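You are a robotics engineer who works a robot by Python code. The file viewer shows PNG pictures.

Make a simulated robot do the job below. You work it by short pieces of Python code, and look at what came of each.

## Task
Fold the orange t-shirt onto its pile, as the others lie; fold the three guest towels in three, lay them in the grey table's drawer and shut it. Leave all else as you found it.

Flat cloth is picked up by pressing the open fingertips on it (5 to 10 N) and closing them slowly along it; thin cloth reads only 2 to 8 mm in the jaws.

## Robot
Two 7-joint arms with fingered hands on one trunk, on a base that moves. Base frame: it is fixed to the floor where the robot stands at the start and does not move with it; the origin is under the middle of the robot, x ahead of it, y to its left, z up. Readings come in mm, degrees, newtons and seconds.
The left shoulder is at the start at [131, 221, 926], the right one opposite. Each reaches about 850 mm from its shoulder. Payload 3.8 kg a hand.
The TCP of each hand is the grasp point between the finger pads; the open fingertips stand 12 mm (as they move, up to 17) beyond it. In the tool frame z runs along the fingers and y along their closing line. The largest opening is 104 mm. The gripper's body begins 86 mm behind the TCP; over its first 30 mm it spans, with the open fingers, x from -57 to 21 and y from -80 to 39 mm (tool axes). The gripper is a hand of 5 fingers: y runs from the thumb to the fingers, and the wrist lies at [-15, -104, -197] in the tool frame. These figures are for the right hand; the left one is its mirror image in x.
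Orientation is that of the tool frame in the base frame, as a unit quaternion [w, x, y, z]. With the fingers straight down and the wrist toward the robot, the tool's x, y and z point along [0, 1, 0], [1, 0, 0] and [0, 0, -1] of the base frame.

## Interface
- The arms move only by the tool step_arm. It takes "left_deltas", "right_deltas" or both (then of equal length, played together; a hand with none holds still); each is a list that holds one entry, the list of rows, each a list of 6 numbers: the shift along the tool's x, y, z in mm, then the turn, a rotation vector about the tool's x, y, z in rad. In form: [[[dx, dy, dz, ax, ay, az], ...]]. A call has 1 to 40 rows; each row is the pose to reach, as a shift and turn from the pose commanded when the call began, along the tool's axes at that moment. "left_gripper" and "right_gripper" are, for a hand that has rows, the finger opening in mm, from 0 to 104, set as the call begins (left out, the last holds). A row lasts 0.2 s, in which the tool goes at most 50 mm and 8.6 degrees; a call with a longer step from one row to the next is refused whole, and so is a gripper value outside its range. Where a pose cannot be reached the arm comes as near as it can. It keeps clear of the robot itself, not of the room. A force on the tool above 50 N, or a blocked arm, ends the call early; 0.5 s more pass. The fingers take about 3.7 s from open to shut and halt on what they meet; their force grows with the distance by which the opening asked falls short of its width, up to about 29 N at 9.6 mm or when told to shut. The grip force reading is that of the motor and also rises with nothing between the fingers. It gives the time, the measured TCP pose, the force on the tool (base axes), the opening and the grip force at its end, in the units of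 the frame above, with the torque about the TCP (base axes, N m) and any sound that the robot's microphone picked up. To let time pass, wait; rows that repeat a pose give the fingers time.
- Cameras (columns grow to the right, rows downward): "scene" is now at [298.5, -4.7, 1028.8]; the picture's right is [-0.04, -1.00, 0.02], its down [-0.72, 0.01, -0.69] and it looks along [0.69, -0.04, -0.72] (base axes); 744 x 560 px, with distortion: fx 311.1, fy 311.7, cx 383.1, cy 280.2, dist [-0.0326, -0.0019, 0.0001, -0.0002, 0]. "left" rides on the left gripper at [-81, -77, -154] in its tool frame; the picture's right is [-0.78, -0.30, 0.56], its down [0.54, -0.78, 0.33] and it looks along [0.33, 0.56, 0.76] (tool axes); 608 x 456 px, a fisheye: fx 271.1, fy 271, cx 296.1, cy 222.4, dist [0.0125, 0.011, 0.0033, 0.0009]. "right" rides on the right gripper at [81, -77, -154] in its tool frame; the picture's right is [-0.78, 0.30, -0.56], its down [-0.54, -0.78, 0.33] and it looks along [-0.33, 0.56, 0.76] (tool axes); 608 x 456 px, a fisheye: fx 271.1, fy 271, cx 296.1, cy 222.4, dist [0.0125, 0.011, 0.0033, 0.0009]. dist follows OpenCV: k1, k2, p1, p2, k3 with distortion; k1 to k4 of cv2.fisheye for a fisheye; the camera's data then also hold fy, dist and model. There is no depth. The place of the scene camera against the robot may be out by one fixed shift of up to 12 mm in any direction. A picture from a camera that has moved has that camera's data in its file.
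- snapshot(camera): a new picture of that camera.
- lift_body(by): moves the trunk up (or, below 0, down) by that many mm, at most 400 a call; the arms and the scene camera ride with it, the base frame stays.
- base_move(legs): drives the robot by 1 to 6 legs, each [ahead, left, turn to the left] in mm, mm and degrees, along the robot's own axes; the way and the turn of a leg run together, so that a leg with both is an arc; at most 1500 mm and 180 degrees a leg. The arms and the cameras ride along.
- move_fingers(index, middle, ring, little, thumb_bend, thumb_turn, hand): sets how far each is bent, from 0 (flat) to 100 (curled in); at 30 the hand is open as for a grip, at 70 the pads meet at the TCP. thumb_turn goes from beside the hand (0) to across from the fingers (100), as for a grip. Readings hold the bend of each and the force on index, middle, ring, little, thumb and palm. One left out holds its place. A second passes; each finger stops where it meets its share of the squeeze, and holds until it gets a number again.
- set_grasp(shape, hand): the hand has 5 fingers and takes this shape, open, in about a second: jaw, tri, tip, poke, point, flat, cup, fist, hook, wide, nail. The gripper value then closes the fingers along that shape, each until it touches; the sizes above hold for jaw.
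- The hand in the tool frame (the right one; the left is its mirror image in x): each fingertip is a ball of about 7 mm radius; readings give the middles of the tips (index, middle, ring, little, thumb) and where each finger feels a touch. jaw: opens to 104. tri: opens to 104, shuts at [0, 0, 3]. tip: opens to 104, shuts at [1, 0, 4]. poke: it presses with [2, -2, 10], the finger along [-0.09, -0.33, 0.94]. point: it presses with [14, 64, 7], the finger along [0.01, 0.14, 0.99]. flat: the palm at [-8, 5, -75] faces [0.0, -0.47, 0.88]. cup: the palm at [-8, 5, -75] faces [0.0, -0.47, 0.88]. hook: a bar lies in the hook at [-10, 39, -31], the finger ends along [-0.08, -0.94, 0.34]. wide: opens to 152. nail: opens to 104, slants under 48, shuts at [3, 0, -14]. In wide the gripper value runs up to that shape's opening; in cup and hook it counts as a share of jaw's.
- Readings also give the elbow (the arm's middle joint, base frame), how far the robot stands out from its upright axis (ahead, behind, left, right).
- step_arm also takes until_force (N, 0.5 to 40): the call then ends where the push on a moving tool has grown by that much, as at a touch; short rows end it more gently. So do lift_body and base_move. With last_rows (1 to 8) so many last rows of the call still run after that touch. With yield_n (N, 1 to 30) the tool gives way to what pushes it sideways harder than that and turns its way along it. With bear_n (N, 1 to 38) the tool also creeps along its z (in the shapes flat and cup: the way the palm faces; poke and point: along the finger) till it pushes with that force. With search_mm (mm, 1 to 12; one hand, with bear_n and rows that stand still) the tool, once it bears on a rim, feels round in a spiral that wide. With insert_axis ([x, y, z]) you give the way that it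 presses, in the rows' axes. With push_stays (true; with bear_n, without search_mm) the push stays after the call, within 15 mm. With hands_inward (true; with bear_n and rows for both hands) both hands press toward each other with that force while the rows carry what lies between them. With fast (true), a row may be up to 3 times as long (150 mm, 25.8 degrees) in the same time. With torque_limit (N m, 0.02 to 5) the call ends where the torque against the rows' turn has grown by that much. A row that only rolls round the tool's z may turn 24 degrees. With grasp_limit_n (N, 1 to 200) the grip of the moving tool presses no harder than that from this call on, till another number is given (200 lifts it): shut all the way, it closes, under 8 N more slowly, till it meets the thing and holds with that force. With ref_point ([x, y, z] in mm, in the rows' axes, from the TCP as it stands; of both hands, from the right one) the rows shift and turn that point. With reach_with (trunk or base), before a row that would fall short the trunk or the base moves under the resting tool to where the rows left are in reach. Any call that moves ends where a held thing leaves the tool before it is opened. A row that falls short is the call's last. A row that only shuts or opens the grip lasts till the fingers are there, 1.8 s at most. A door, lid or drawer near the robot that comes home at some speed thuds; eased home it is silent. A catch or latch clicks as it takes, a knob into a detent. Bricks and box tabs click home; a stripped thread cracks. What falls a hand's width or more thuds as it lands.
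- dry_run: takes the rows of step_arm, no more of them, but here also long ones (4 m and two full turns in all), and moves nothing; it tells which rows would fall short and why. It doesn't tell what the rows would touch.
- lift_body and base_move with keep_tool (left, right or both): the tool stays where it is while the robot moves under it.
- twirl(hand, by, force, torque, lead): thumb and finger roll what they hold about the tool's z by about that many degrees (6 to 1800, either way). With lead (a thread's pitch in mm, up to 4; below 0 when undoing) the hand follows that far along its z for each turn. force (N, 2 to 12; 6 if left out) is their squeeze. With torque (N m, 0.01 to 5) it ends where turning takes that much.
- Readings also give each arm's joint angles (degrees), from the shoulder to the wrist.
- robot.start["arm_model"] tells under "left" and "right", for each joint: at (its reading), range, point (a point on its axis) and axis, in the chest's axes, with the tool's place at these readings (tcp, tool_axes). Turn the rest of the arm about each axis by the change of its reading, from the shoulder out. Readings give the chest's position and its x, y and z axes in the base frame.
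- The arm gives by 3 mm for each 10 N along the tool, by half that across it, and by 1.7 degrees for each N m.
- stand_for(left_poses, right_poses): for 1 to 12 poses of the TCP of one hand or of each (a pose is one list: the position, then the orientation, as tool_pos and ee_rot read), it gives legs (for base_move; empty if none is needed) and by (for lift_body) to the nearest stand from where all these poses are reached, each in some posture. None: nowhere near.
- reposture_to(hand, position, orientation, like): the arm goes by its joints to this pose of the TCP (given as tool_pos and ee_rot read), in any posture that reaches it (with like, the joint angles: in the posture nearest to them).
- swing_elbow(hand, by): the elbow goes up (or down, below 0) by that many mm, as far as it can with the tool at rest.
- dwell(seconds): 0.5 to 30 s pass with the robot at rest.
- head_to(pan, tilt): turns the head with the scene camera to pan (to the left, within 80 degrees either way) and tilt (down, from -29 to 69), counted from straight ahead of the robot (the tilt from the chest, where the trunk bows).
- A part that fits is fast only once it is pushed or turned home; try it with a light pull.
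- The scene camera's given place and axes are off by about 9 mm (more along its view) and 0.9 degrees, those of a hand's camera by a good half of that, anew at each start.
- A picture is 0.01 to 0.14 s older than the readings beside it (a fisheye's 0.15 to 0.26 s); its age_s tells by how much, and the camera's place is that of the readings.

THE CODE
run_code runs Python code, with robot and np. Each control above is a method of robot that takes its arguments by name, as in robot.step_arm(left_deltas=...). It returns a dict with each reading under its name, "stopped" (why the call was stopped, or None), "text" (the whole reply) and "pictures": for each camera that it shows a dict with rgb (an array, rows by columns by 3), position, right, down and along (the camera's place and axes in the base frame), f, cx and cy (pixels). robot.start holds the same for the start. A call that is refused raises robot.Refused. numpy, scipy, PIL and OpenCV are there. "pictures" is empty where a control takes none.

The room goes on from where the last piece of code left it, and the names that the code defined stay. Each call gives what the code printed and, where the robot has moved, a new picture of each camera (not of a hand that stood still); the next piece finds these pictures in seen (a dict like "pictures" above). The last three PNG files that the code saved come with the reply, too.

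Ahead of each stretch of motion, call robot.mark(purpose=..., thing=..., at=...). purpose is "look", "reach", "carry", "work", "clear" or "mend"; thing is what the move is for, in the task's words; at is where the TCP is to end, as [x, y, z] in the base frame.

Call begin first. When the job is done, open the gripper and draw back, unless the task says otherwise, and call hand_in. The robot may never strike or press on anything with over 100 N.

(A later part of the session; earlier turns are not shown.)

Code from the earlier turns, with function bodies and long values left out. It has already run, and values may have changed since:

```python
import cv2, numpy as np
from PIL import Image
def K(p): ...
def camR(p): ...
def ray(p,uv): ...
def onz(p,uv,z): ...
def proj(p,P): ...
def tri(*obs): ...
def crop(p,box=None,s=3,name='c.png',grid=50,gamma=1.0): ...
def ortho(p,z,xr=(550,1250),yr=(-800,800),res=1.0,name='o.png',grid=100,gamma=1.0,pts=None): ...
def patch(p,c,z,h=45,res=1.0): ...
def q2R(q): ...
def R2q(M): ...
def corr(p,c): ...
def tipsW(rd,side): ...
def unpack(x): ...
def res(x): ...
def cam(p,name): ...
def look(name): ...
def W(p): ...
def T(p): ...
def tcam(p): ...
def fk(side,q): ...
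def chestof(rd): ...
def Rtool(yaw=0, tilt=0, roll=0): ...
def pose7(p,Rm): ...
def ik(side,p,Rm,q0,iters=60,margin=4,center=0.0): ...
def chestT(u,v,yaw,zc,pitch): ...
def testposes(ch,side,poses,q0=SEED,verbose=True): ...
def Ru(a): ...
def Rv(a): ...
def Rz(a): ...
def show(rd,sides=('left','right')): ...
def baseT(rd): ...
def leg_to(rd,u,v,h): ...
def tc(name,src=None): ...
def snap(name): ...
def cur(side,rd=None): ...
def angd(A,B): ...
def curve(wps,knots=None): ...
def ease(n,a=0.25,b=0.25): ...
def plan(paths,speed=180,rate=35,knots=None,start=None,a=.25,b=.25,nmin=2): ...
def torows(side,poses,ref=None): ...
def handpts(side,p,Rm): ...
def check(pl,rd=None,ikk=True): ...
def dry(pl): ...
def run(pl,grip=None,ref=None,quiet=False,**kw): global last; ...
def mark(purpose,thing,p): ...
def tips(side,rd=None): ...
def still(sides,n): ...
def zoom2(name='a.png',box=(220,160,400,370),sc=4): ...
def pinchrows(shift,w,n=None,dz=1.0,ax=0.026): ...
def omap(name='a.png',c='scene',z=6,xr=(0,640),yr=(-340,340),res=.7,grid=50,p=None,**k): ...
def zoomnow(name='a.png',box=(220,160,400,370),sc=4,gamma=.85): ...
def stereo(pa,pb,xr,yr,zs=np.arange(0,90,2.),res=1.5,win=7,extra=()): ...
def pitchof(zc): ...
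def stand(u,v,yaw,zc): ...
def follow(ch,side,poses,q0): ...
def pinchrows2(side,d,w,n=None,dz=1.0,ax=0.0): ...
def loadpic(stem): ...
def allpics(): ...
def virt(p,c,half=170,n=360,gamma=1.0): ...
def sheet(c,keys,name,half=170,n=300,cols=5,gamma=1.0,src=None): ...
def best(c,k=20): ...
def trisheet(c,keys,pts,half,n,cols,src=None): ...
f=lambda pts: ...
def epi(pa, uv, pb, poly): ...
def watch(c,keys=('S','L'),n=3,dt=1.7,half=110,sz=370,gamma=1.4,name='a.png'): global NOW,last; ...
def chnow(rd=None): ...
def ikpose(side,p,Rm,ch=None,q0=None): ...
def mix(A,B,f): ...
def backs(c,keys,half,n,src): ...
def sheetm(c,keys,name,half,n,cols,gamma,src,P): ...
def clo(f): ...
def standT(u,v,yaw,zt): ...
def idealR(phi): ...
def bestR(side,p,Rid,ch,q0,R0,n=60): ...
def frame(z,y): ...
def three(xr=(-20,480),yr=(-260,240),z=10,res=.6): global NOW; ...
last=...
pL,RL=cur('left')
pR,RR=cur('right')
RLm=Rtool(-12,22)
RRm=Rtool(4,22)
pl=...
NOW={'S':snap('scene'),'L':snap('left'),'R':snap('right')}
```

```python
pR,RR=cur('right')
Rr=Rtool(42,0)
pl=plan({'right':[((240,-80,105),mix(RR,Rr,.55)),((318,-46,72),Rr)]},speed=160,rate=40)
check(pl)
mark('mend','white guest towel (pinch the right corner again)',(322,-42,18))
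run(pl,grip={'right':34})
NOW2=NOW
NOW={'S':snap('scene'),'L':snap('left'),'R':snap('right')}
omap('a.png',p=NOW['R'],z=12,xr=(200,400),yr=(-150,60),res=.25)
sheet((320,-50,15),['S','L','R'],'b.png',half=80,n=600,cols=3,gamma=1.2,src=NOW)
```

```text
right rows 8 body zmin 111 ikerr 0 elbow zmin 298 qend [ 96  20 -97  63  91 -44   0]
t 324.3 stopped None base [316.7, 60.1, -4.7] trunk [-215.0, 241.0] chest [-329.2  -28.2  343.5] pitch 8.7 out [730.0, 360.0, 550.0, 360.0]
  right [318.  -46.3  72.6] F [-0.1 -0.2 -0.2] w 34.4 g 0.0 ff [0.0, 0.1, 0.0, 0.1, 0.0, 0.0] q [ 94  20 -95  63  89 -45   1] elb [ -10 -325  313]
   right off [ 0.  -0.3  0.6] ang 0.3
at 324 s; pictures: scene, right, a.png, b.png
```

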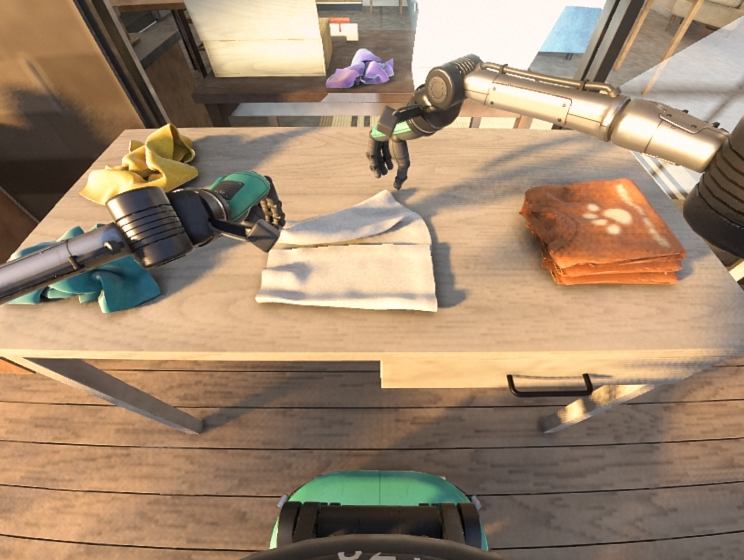

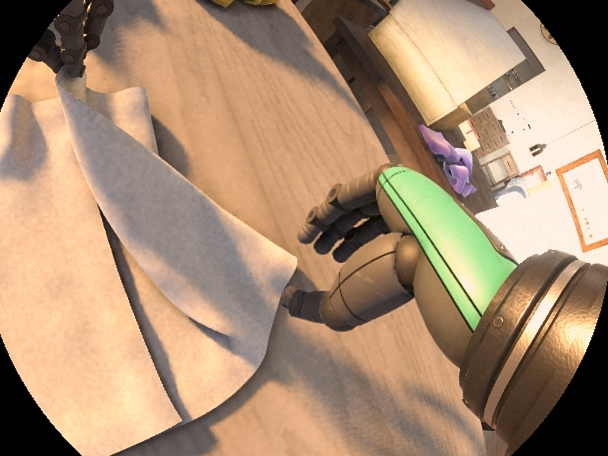

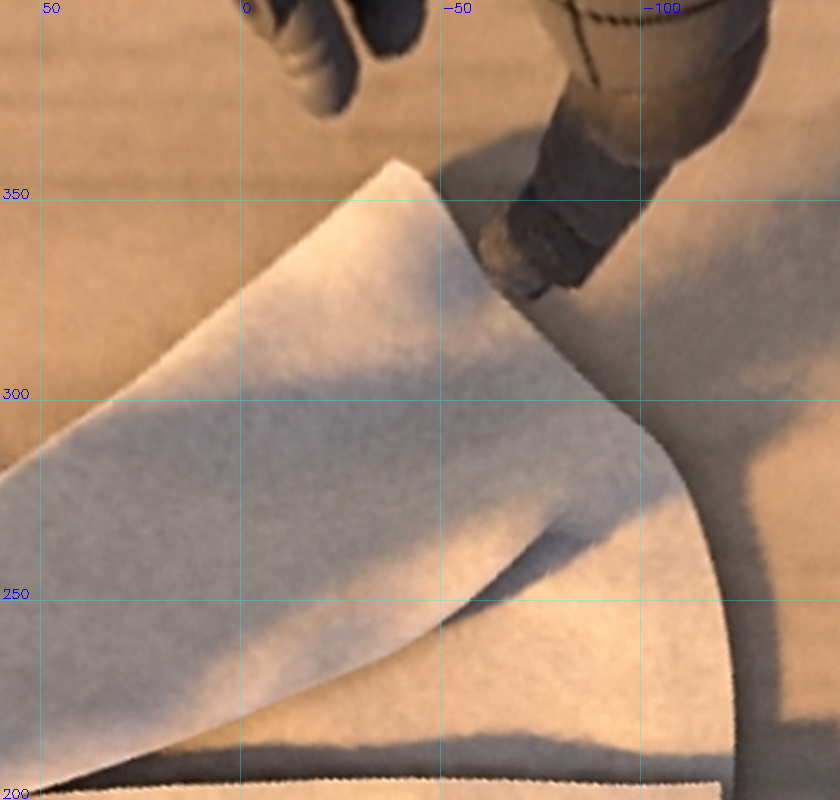

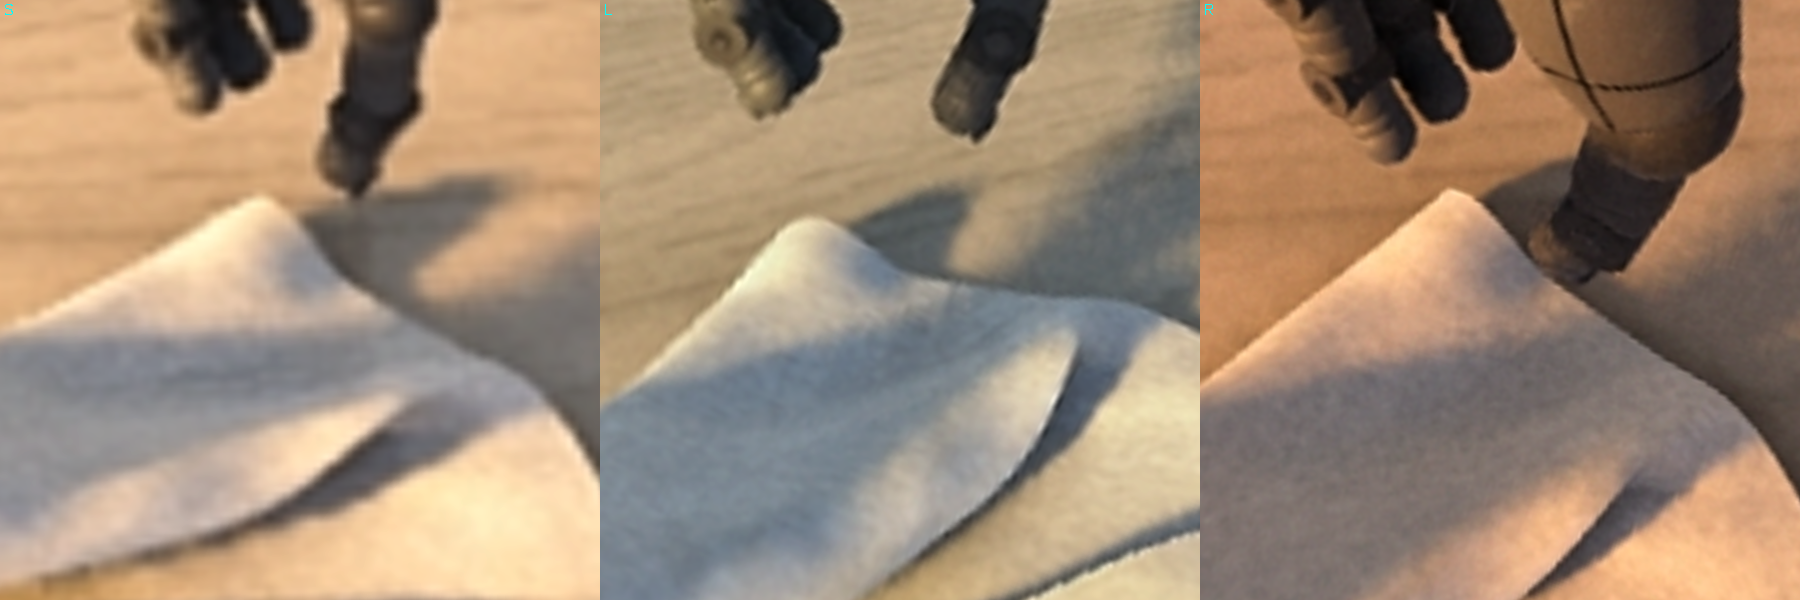

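```python
Rr=Rtool(39,5)
run(plan({'right':[((315,-37,19),Rr)]},speed=110),quiet=True)
last=robot.step_arm(**still(['right'],5),bear_n=8);show(last,['right']);print(tips('right'))
A=snap('right')
last=robot.step_arm(right_deltas=[pinchrows2('right',[0,0,0],34,dz=0)],right_gripper=0,bear_n=8);show(last,['right']);print(last['right_fingertips'])
Bp=snap('right');C=snap('left')
Image.fromarray(np.hstack([virt(p,(318,-36,12),55,600,1.0)[0] for p in (A,Bp,C)])).save('a.png')
```

```text
t 326.9 stopped None base [316.7, 60.1, -4.7] trunk [-215.0, 241.0] chest [-330.   -28.2  343.8] pitch 8.7 out [730.0, 360.0, 550.0, 370.0]
  right [315.4 -35.9  14.4] F [-1.4 -1.2  7.5] w 35.1 g 0.0 ff [0.0, 0.1, 0.0, 0.0, 0.0, 0.0] q [ 89  20 -99  64  80 -34  10] elb [ -15 -326  287]
[[330.6 -15.5  12.3]
 [340.8 -28.5  13.3]
 [352.2 -42.2  15.1]
 [361.8 -52.5  29.6]
 [296.3 -51.8   9. ]]
t 330.6 stopped None base [316.7, 60.1, -4.7] trunk [-215.0, 241.0] chest [-329.9  -27.8  343.7] pitch 8.7 out [710.0, 360.0, 550.0, 370.0]
  right [315.6 -34.5  15.4] F [0.6 0.9 8.1] w 0.0 g 28.9 ff [0.1, 0.0, 0.0, 0.1, 0.0, 0.0] q [ 89  20 -99  65  80 -33  10] elb [ -14 -327  286]
[[6.2, 6.3, 4.8], [-12.6, 4.0, 3.5], [-27.9, -0.3, 0.7], [-42.1, 1.3, -11.8], [-1.0, -10.8, 3.2]]
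at 331 s; pictures: scene, right, a.png
```

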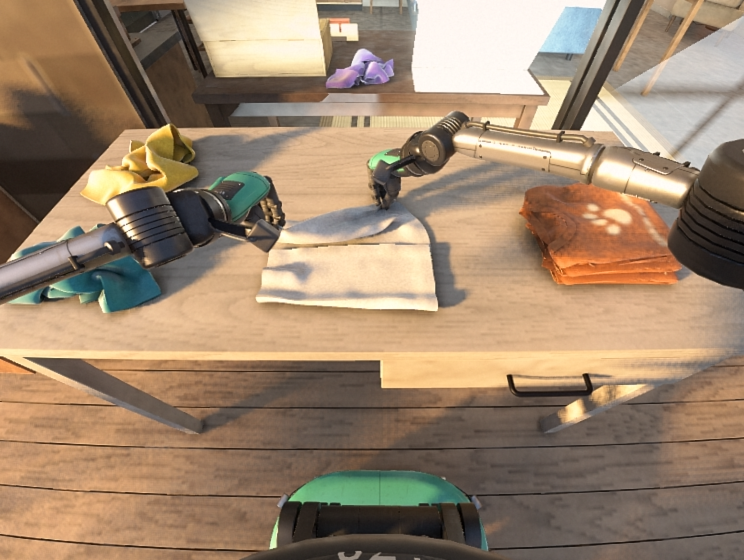

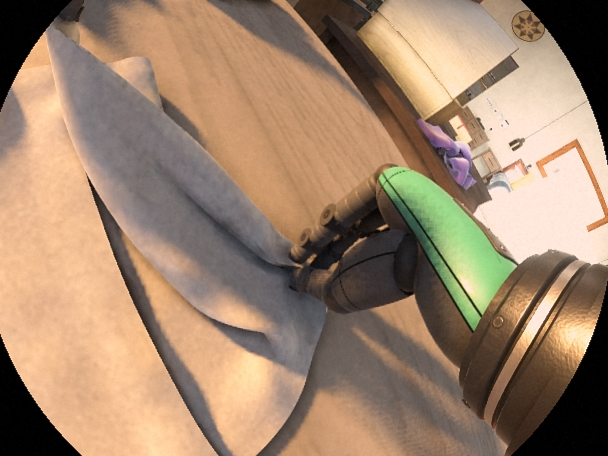

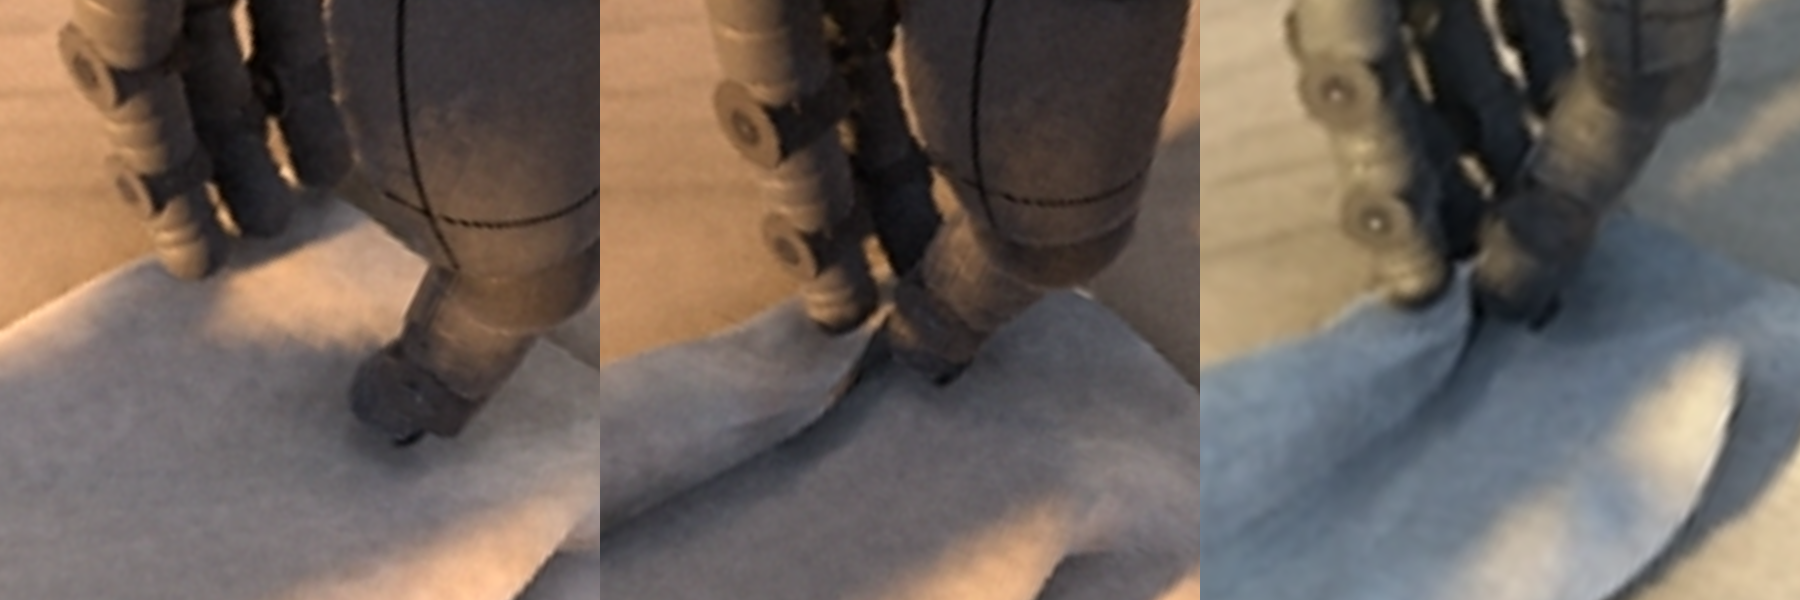

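```python
pL,RL=cur('left');pR,RR=cur('right')
RLm=Rtool(-12,22);RRm=Rtool(4,22)
pl=plan({'left':[((205,144,96),RL),((222,143,116),RL),((186,143,82),RLm)],'right':[((298,-55,72),mix(RR,RRm,.3)),((222,-88,116),mix(RR,RRm,.75)),((160,-90,78),RRm)]},speed=120,knots=[0,1,2.3,3.4])
print([round(np.linalg.norm(a[0]-b[0])) for a,b in zip(pl['left'],pl['right'])])
check(pl)
mark('work','white guest towel (second fold)',(116,-91,30))
run(pl)
NOW={'S':snap('scene'),'L':snap('left'),'R':snap('right')}
sheet((180,25,60),['S','L','R'],'a.png',half=200,n=600,cols=3,gamma=1.2,src=NOW)
```

```text
[227, 226, 224, 222, 221, 221, 222, 224, 228, 231, 232, 233, 234, 234, 234, 234]
left rows 16 body zmin 103 ikerr 0 elbow zmin 247 qend [ 52  67 -61 127  17 -51  64]
right rows 16 body zmin 63 ikerr 0 elbow zmin 289 qend [  88   44 -101  126   12  -76   94]
t 334.2 stopped None base [316.7, 60.1, -4.7] trunk [-215.0, 241.0] chest [-328.5  -27.9  342.3] pitch 8.9 out [560.0, 360.0, 550.0, 460.0]
  left [186.4 143.1  81.7] F [-0.1  0.2  0. ] w 0.0 g 28.4 ff [0.0, 0.1, 0.0, 0.1, 0.0, 0.0] q [ 51  68 -60 128  17 -51  64] elb [-181  451  246]
  right [159.  -91.   73.9] F [-0.6 -0.   0. ] w 0.0 g 29.1 ff [0.0, 0.0, 0.1, 0.0, 0.1, 0.1] q [  87   44 -101  126   12  -77   93] elb [ -69 -434  284]
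   left off [ 0.4  0.1 -0.3] ang 0.1
   right off [-1.  -1.  -4.1] ang 0.4
at 334 s; pictures: scene, right, left, a.png
```

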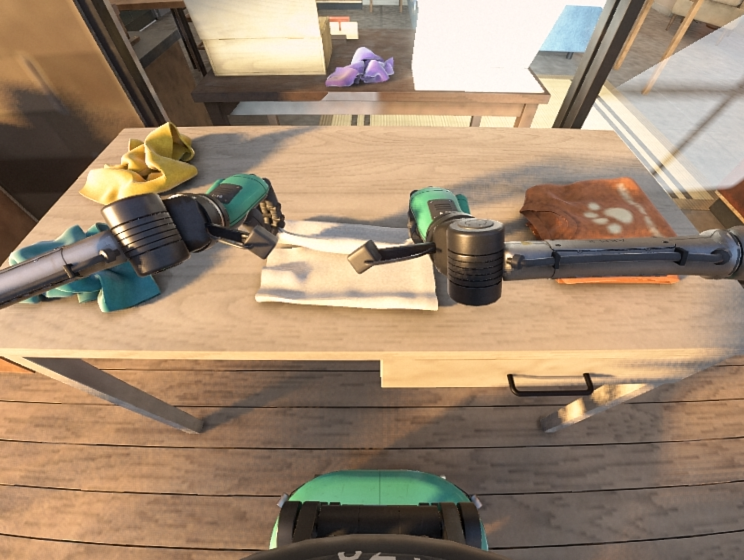

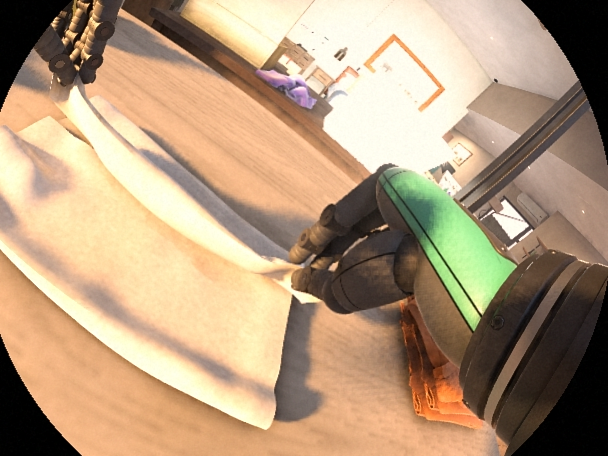

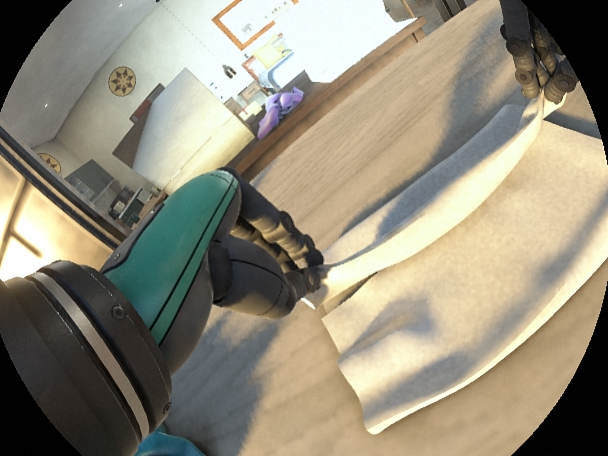

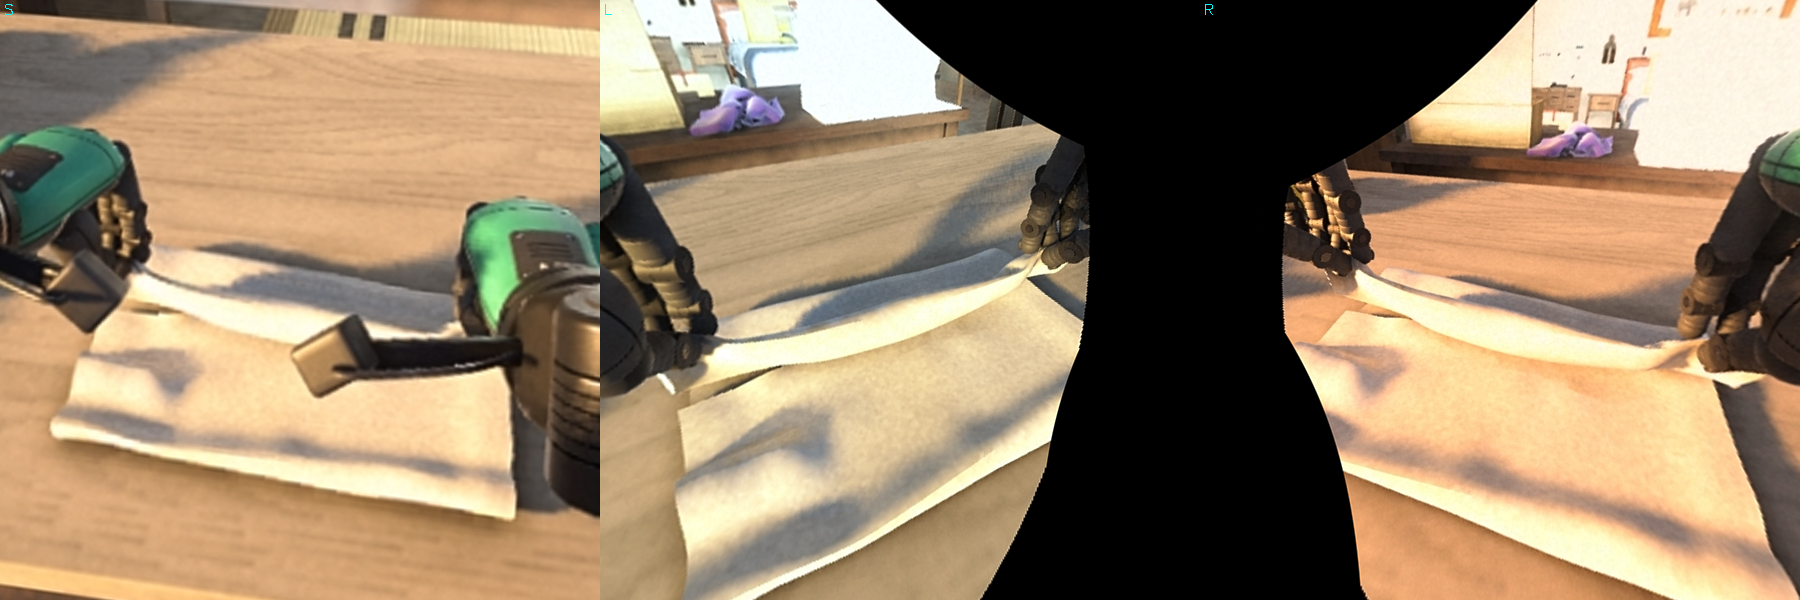

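```python
NOW={'S':snap('scene'),'L':snap('left'),'R':snap('right')}
Image.fromarray(np.vstack([virt(NOW[k],(195,30,55),170,1300,1.6)[0][430:870] for k in 'SLR'])).save('a.png')
omap('b.png',p=NOW['S'],z=18,xr=(20,340),yr=(-200,240),res=.45)
```

```text
at 334 s; pictures: a.png, b.png
```

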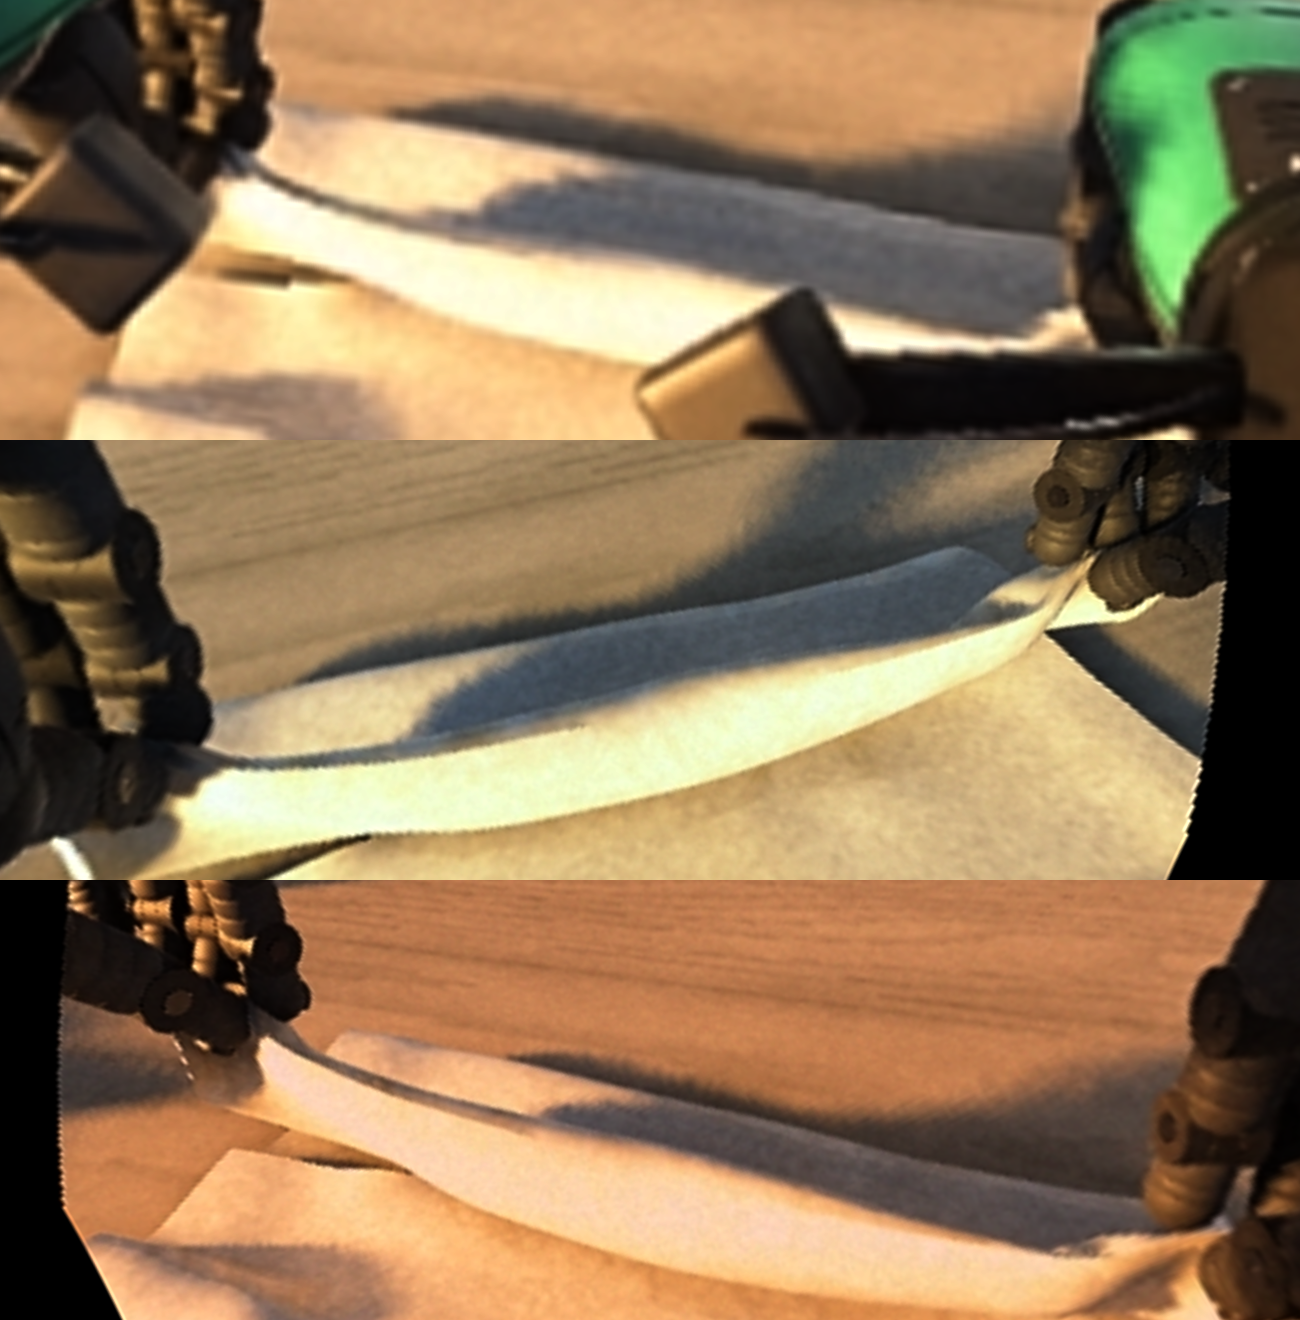

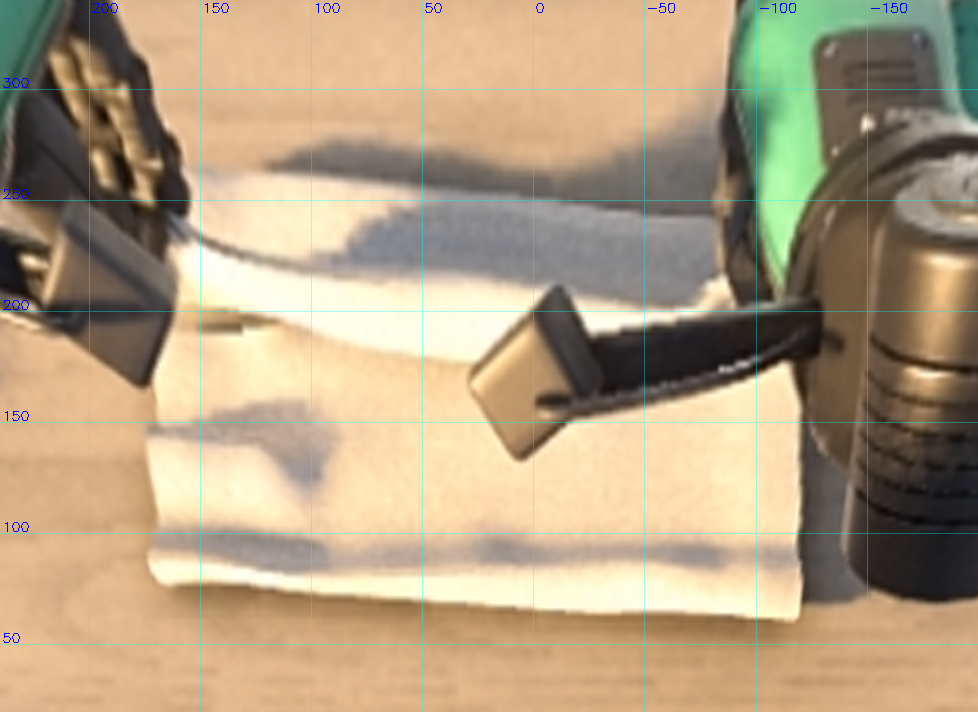

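```python
pL,RL=cur('left');pR,RR=cur('right')
RLe=Rtool(-12,24);RRe=Rtool(2,24)
pl=plan({'left':[((155,144,60),RLe),((141,144,36),RLe)],'right':[((142,-91,54),RRe),((134,-91,33),RRe)]},speed=90)
check(pl)
run(pl)
NOW={'S':snap('scene'),'L':snap('left'),'R':snap('right')}
Image.fromarray(np.vstack([virt(NOW[k],(165,30,30),180,1300,1.6)[0][400:900] for k in 'SLR'])).save('a.png')
omap('b.png',p=NOW['S'],z=18,xr=(20,340),yr=(-200,240),res=.45)
```

```text
left rows 5 body zmin 54 ikerr 0 elbow zmin 243 qend [ 40  72 -62 133  -1 -49  77]
right rows 5 body zmin 51 ikerr 0 elbow zmin 259 qend [  81   42 -106  127    0  -81  100]
t 335.8 stopped None base [316.7, 60.1, -4.7] trunk [-215.0, 241.0] chest [-329.   -28.1  343. ] pitch 8.8 out [510.0, 360.0, 560.0, 460.0]
  left [141.1 143.9  35.5] F [-0.2 -0.   0.7] w 0.0 g 28.7 ff [0.0, 0.0, 0.0, 0.0, 0.0, 0.1] q [ 41  72 -64 132  -2 -48  77] elb [-210  461  246]
  right [134.7 -90.8  32.9] F [-0.7  0.2  0.3] w 0.0 g 29.4 ff [0.0, 0.0, 0.0, 0.1, 0.0, 0.1] q [  80   42 -105  127    0  -81  100] elb [ -74 -427  256]
   left off [ 0.1 -0.1 -0.5] ang 0.5
   right off [ 0.7  0.2 -0.1] ang 0.2
at 336 s; pictures: scene, right, left, a.png, b.png
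```

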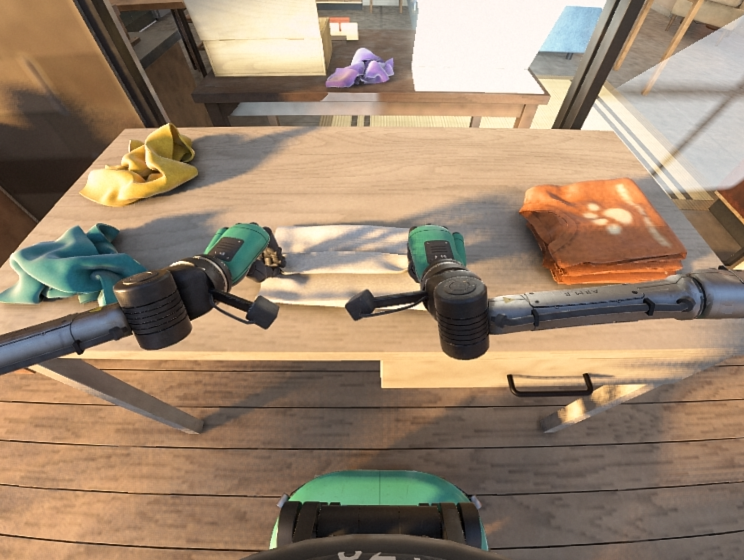

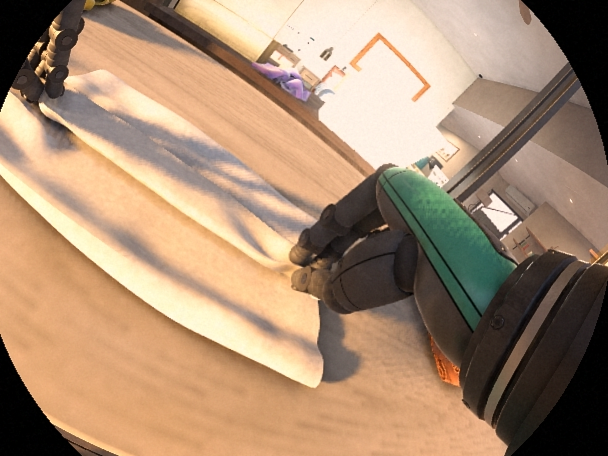

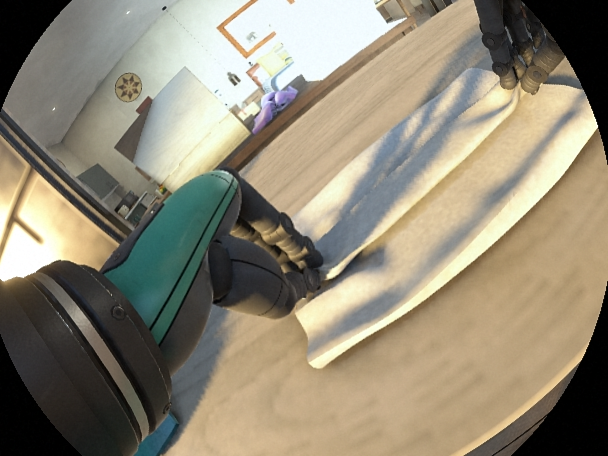

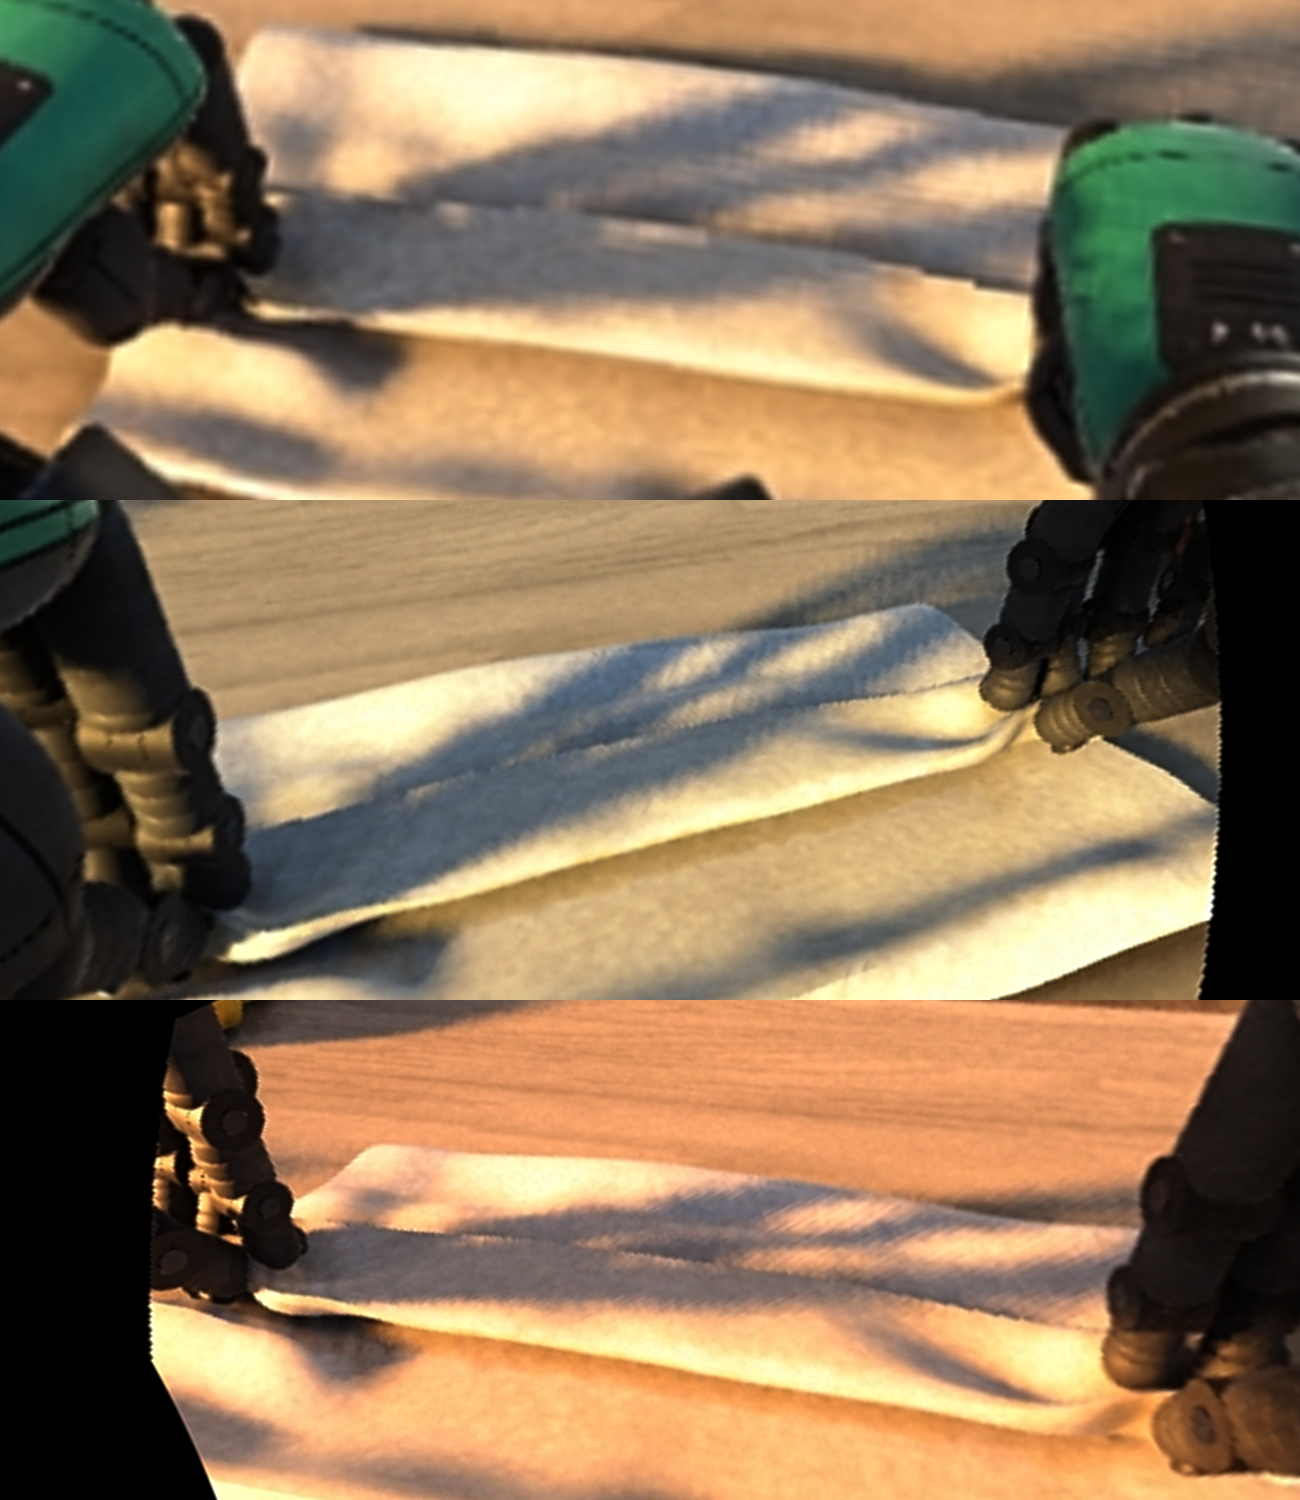

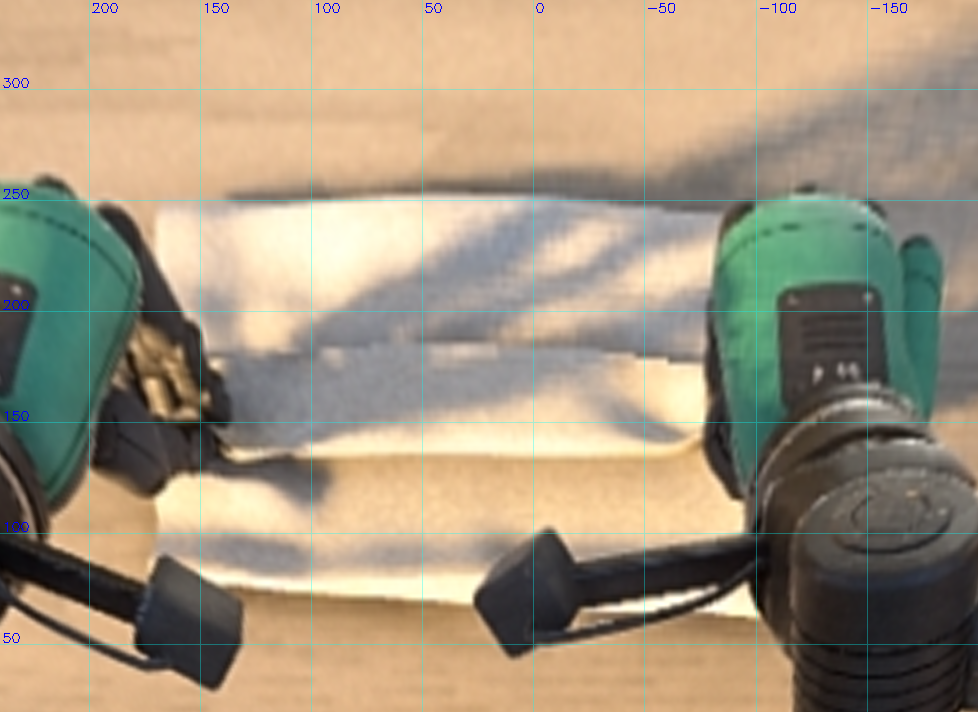

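```python
pL,RL=cur('left');pR,RR=cur('right')
RLu=Rtool(-22,8);RRu=Rtool(14,8)
pl=plan({'left':[(pL+[-12,0,2],RL),((92,150,52),mix(RL,RLu,.8)),((70,175,105),RLu)],'right':[(pR+[-12,0,3],RR),((85,-97,50),mix(RR,RRu,.8)),((62,-125,105),RRu)]},speed=95,knots=[0,1,1.9,2.8],a=.05)
check(pl);dry(pl)
```

```text
left rows 12 body zmin 53 ikerr 3 elbow zmin 246 qend [ 55  91 -58 143  51 -47  46]
right rows 12 body zmin 51 ikerr 4 elbow zmin 256 qend [ 95  60 -98 143  36 -72  78]
every row is in reach
left fingertips at the last pose, as now bent (base frame): [[743.0, 229.0, 900.0], [748.0, 247.0, 899.0], [753.0, 262.0, 904.0], [759.0, 275.0, 916.0], [734.0, 242.0, 900.0]]
right fingertips at the last pose, as now bent (base frame): [[719.0, -55.0, 900.0], [721.0, -73.0, 901.0], [718.0, -90.0, 904.0], [720.0, -104.0, 916.0], [704.0, -66.0, 900.0]]
at 336 s; pictures: scene
```

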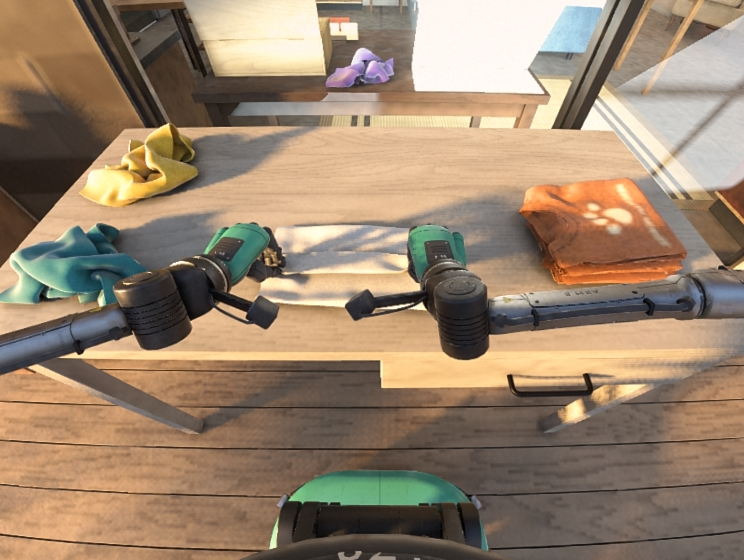

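```python
mark('clear','white guest towel (let the top flap lie)',(62,-125,105))
run(pl,grip={'left':34,'right':34})
three(xr=(20,340),yr=(-200,240),z=15,res=.5)
```

```text
t 339.4 stopped None base [316.7, 60.1, -4.7] trunk [-215.0, 241.0] chest [-329.   -28.1  342.9] pitch 8.8 out [470.0, 360.0, 580.0, 520.0]
  left [ 70.4 175.3 105.3] F [-0.3  0.3 -0.4] w 35.1 g 0.0 ff [0.0, 0.0, 0.1, 0.0, 0.0, 0.0] q [ 54  91 -57 144  50 -46  47] elb [-258  484  335]
  right [  63.4 -124.7  104.3] F [-0.4 -0.  -0.1] w 36.7 g 0.0 ff [0.0, 0.0, 0.0, 0.1, 0.0, 0.0] q [ 94  61 -97 144  35 -72  78] elb [-127 -492  319]
   left off [0.4 0.3 0.3] ang 0.3
   right off [ 1.4  0.3 -0.7] ang 0.3
at 339 s; pictures: scene, right, left, a.png, b.png, c.png
```

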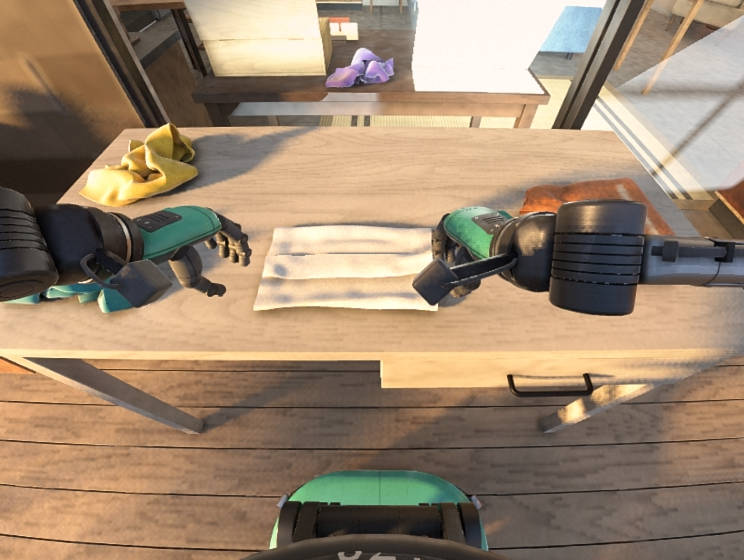

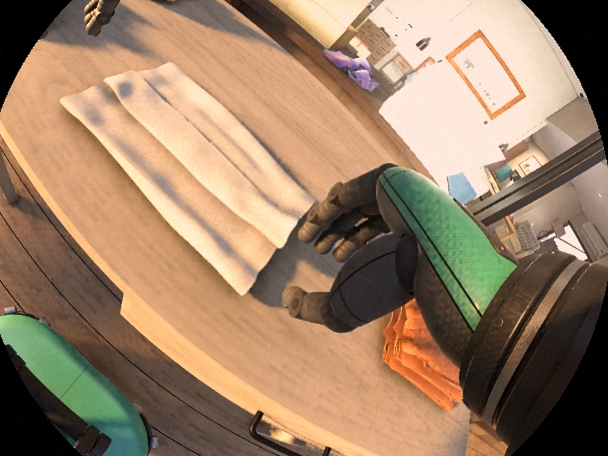

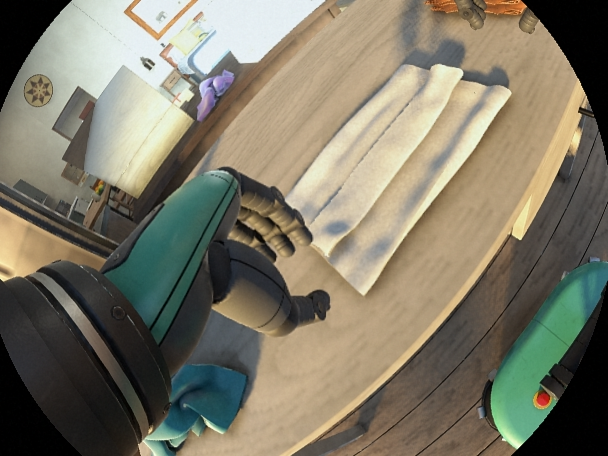

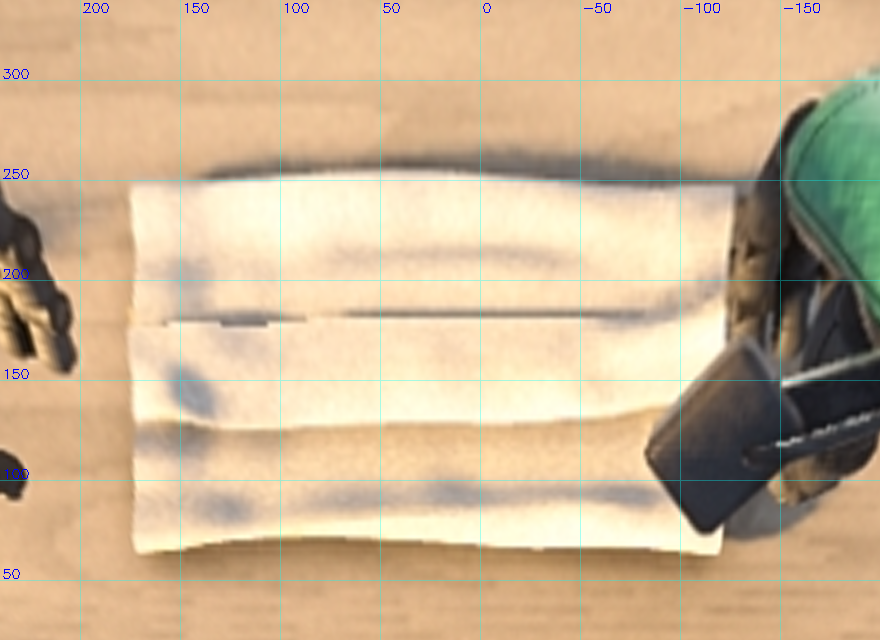

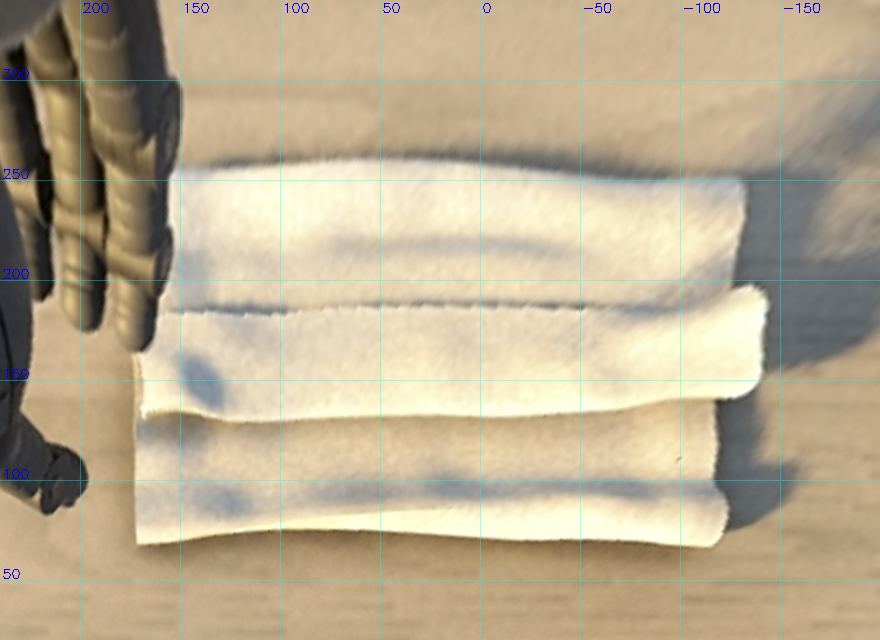

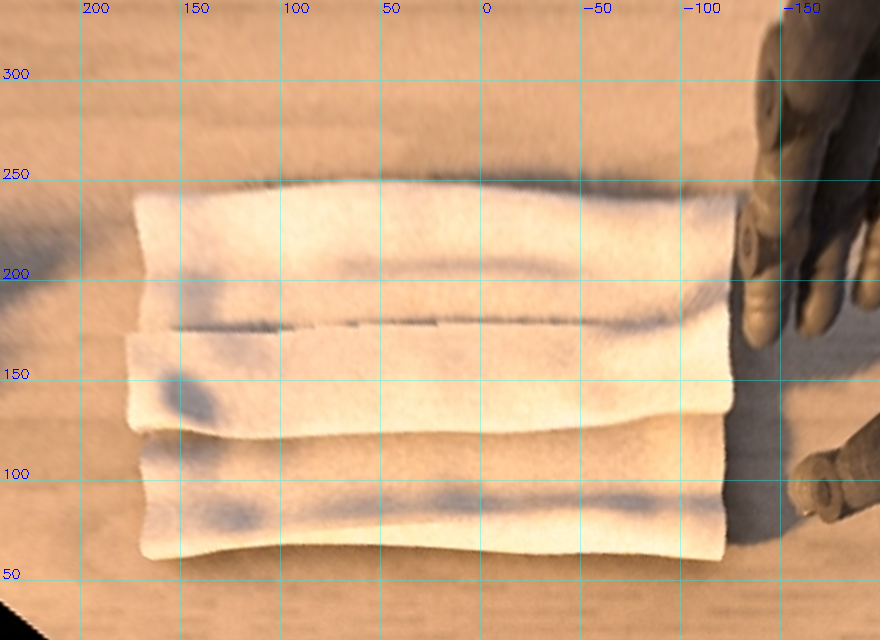

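```python
NOW={'S':snap('scene'),'L':snap('left'),'R':snap('right')}
sheet((165,-100,25),['S','L','R'],'a.png',half=60,n=600,cols=3,gamma=1.6,src=NOW)
sheet((160,150,20),['S','L','R'],'b.png',half=60,n=600,cols=3,gamma=1.6,src=NOW)
```

```text
at 339 s; pictures: a.png, b.png
```

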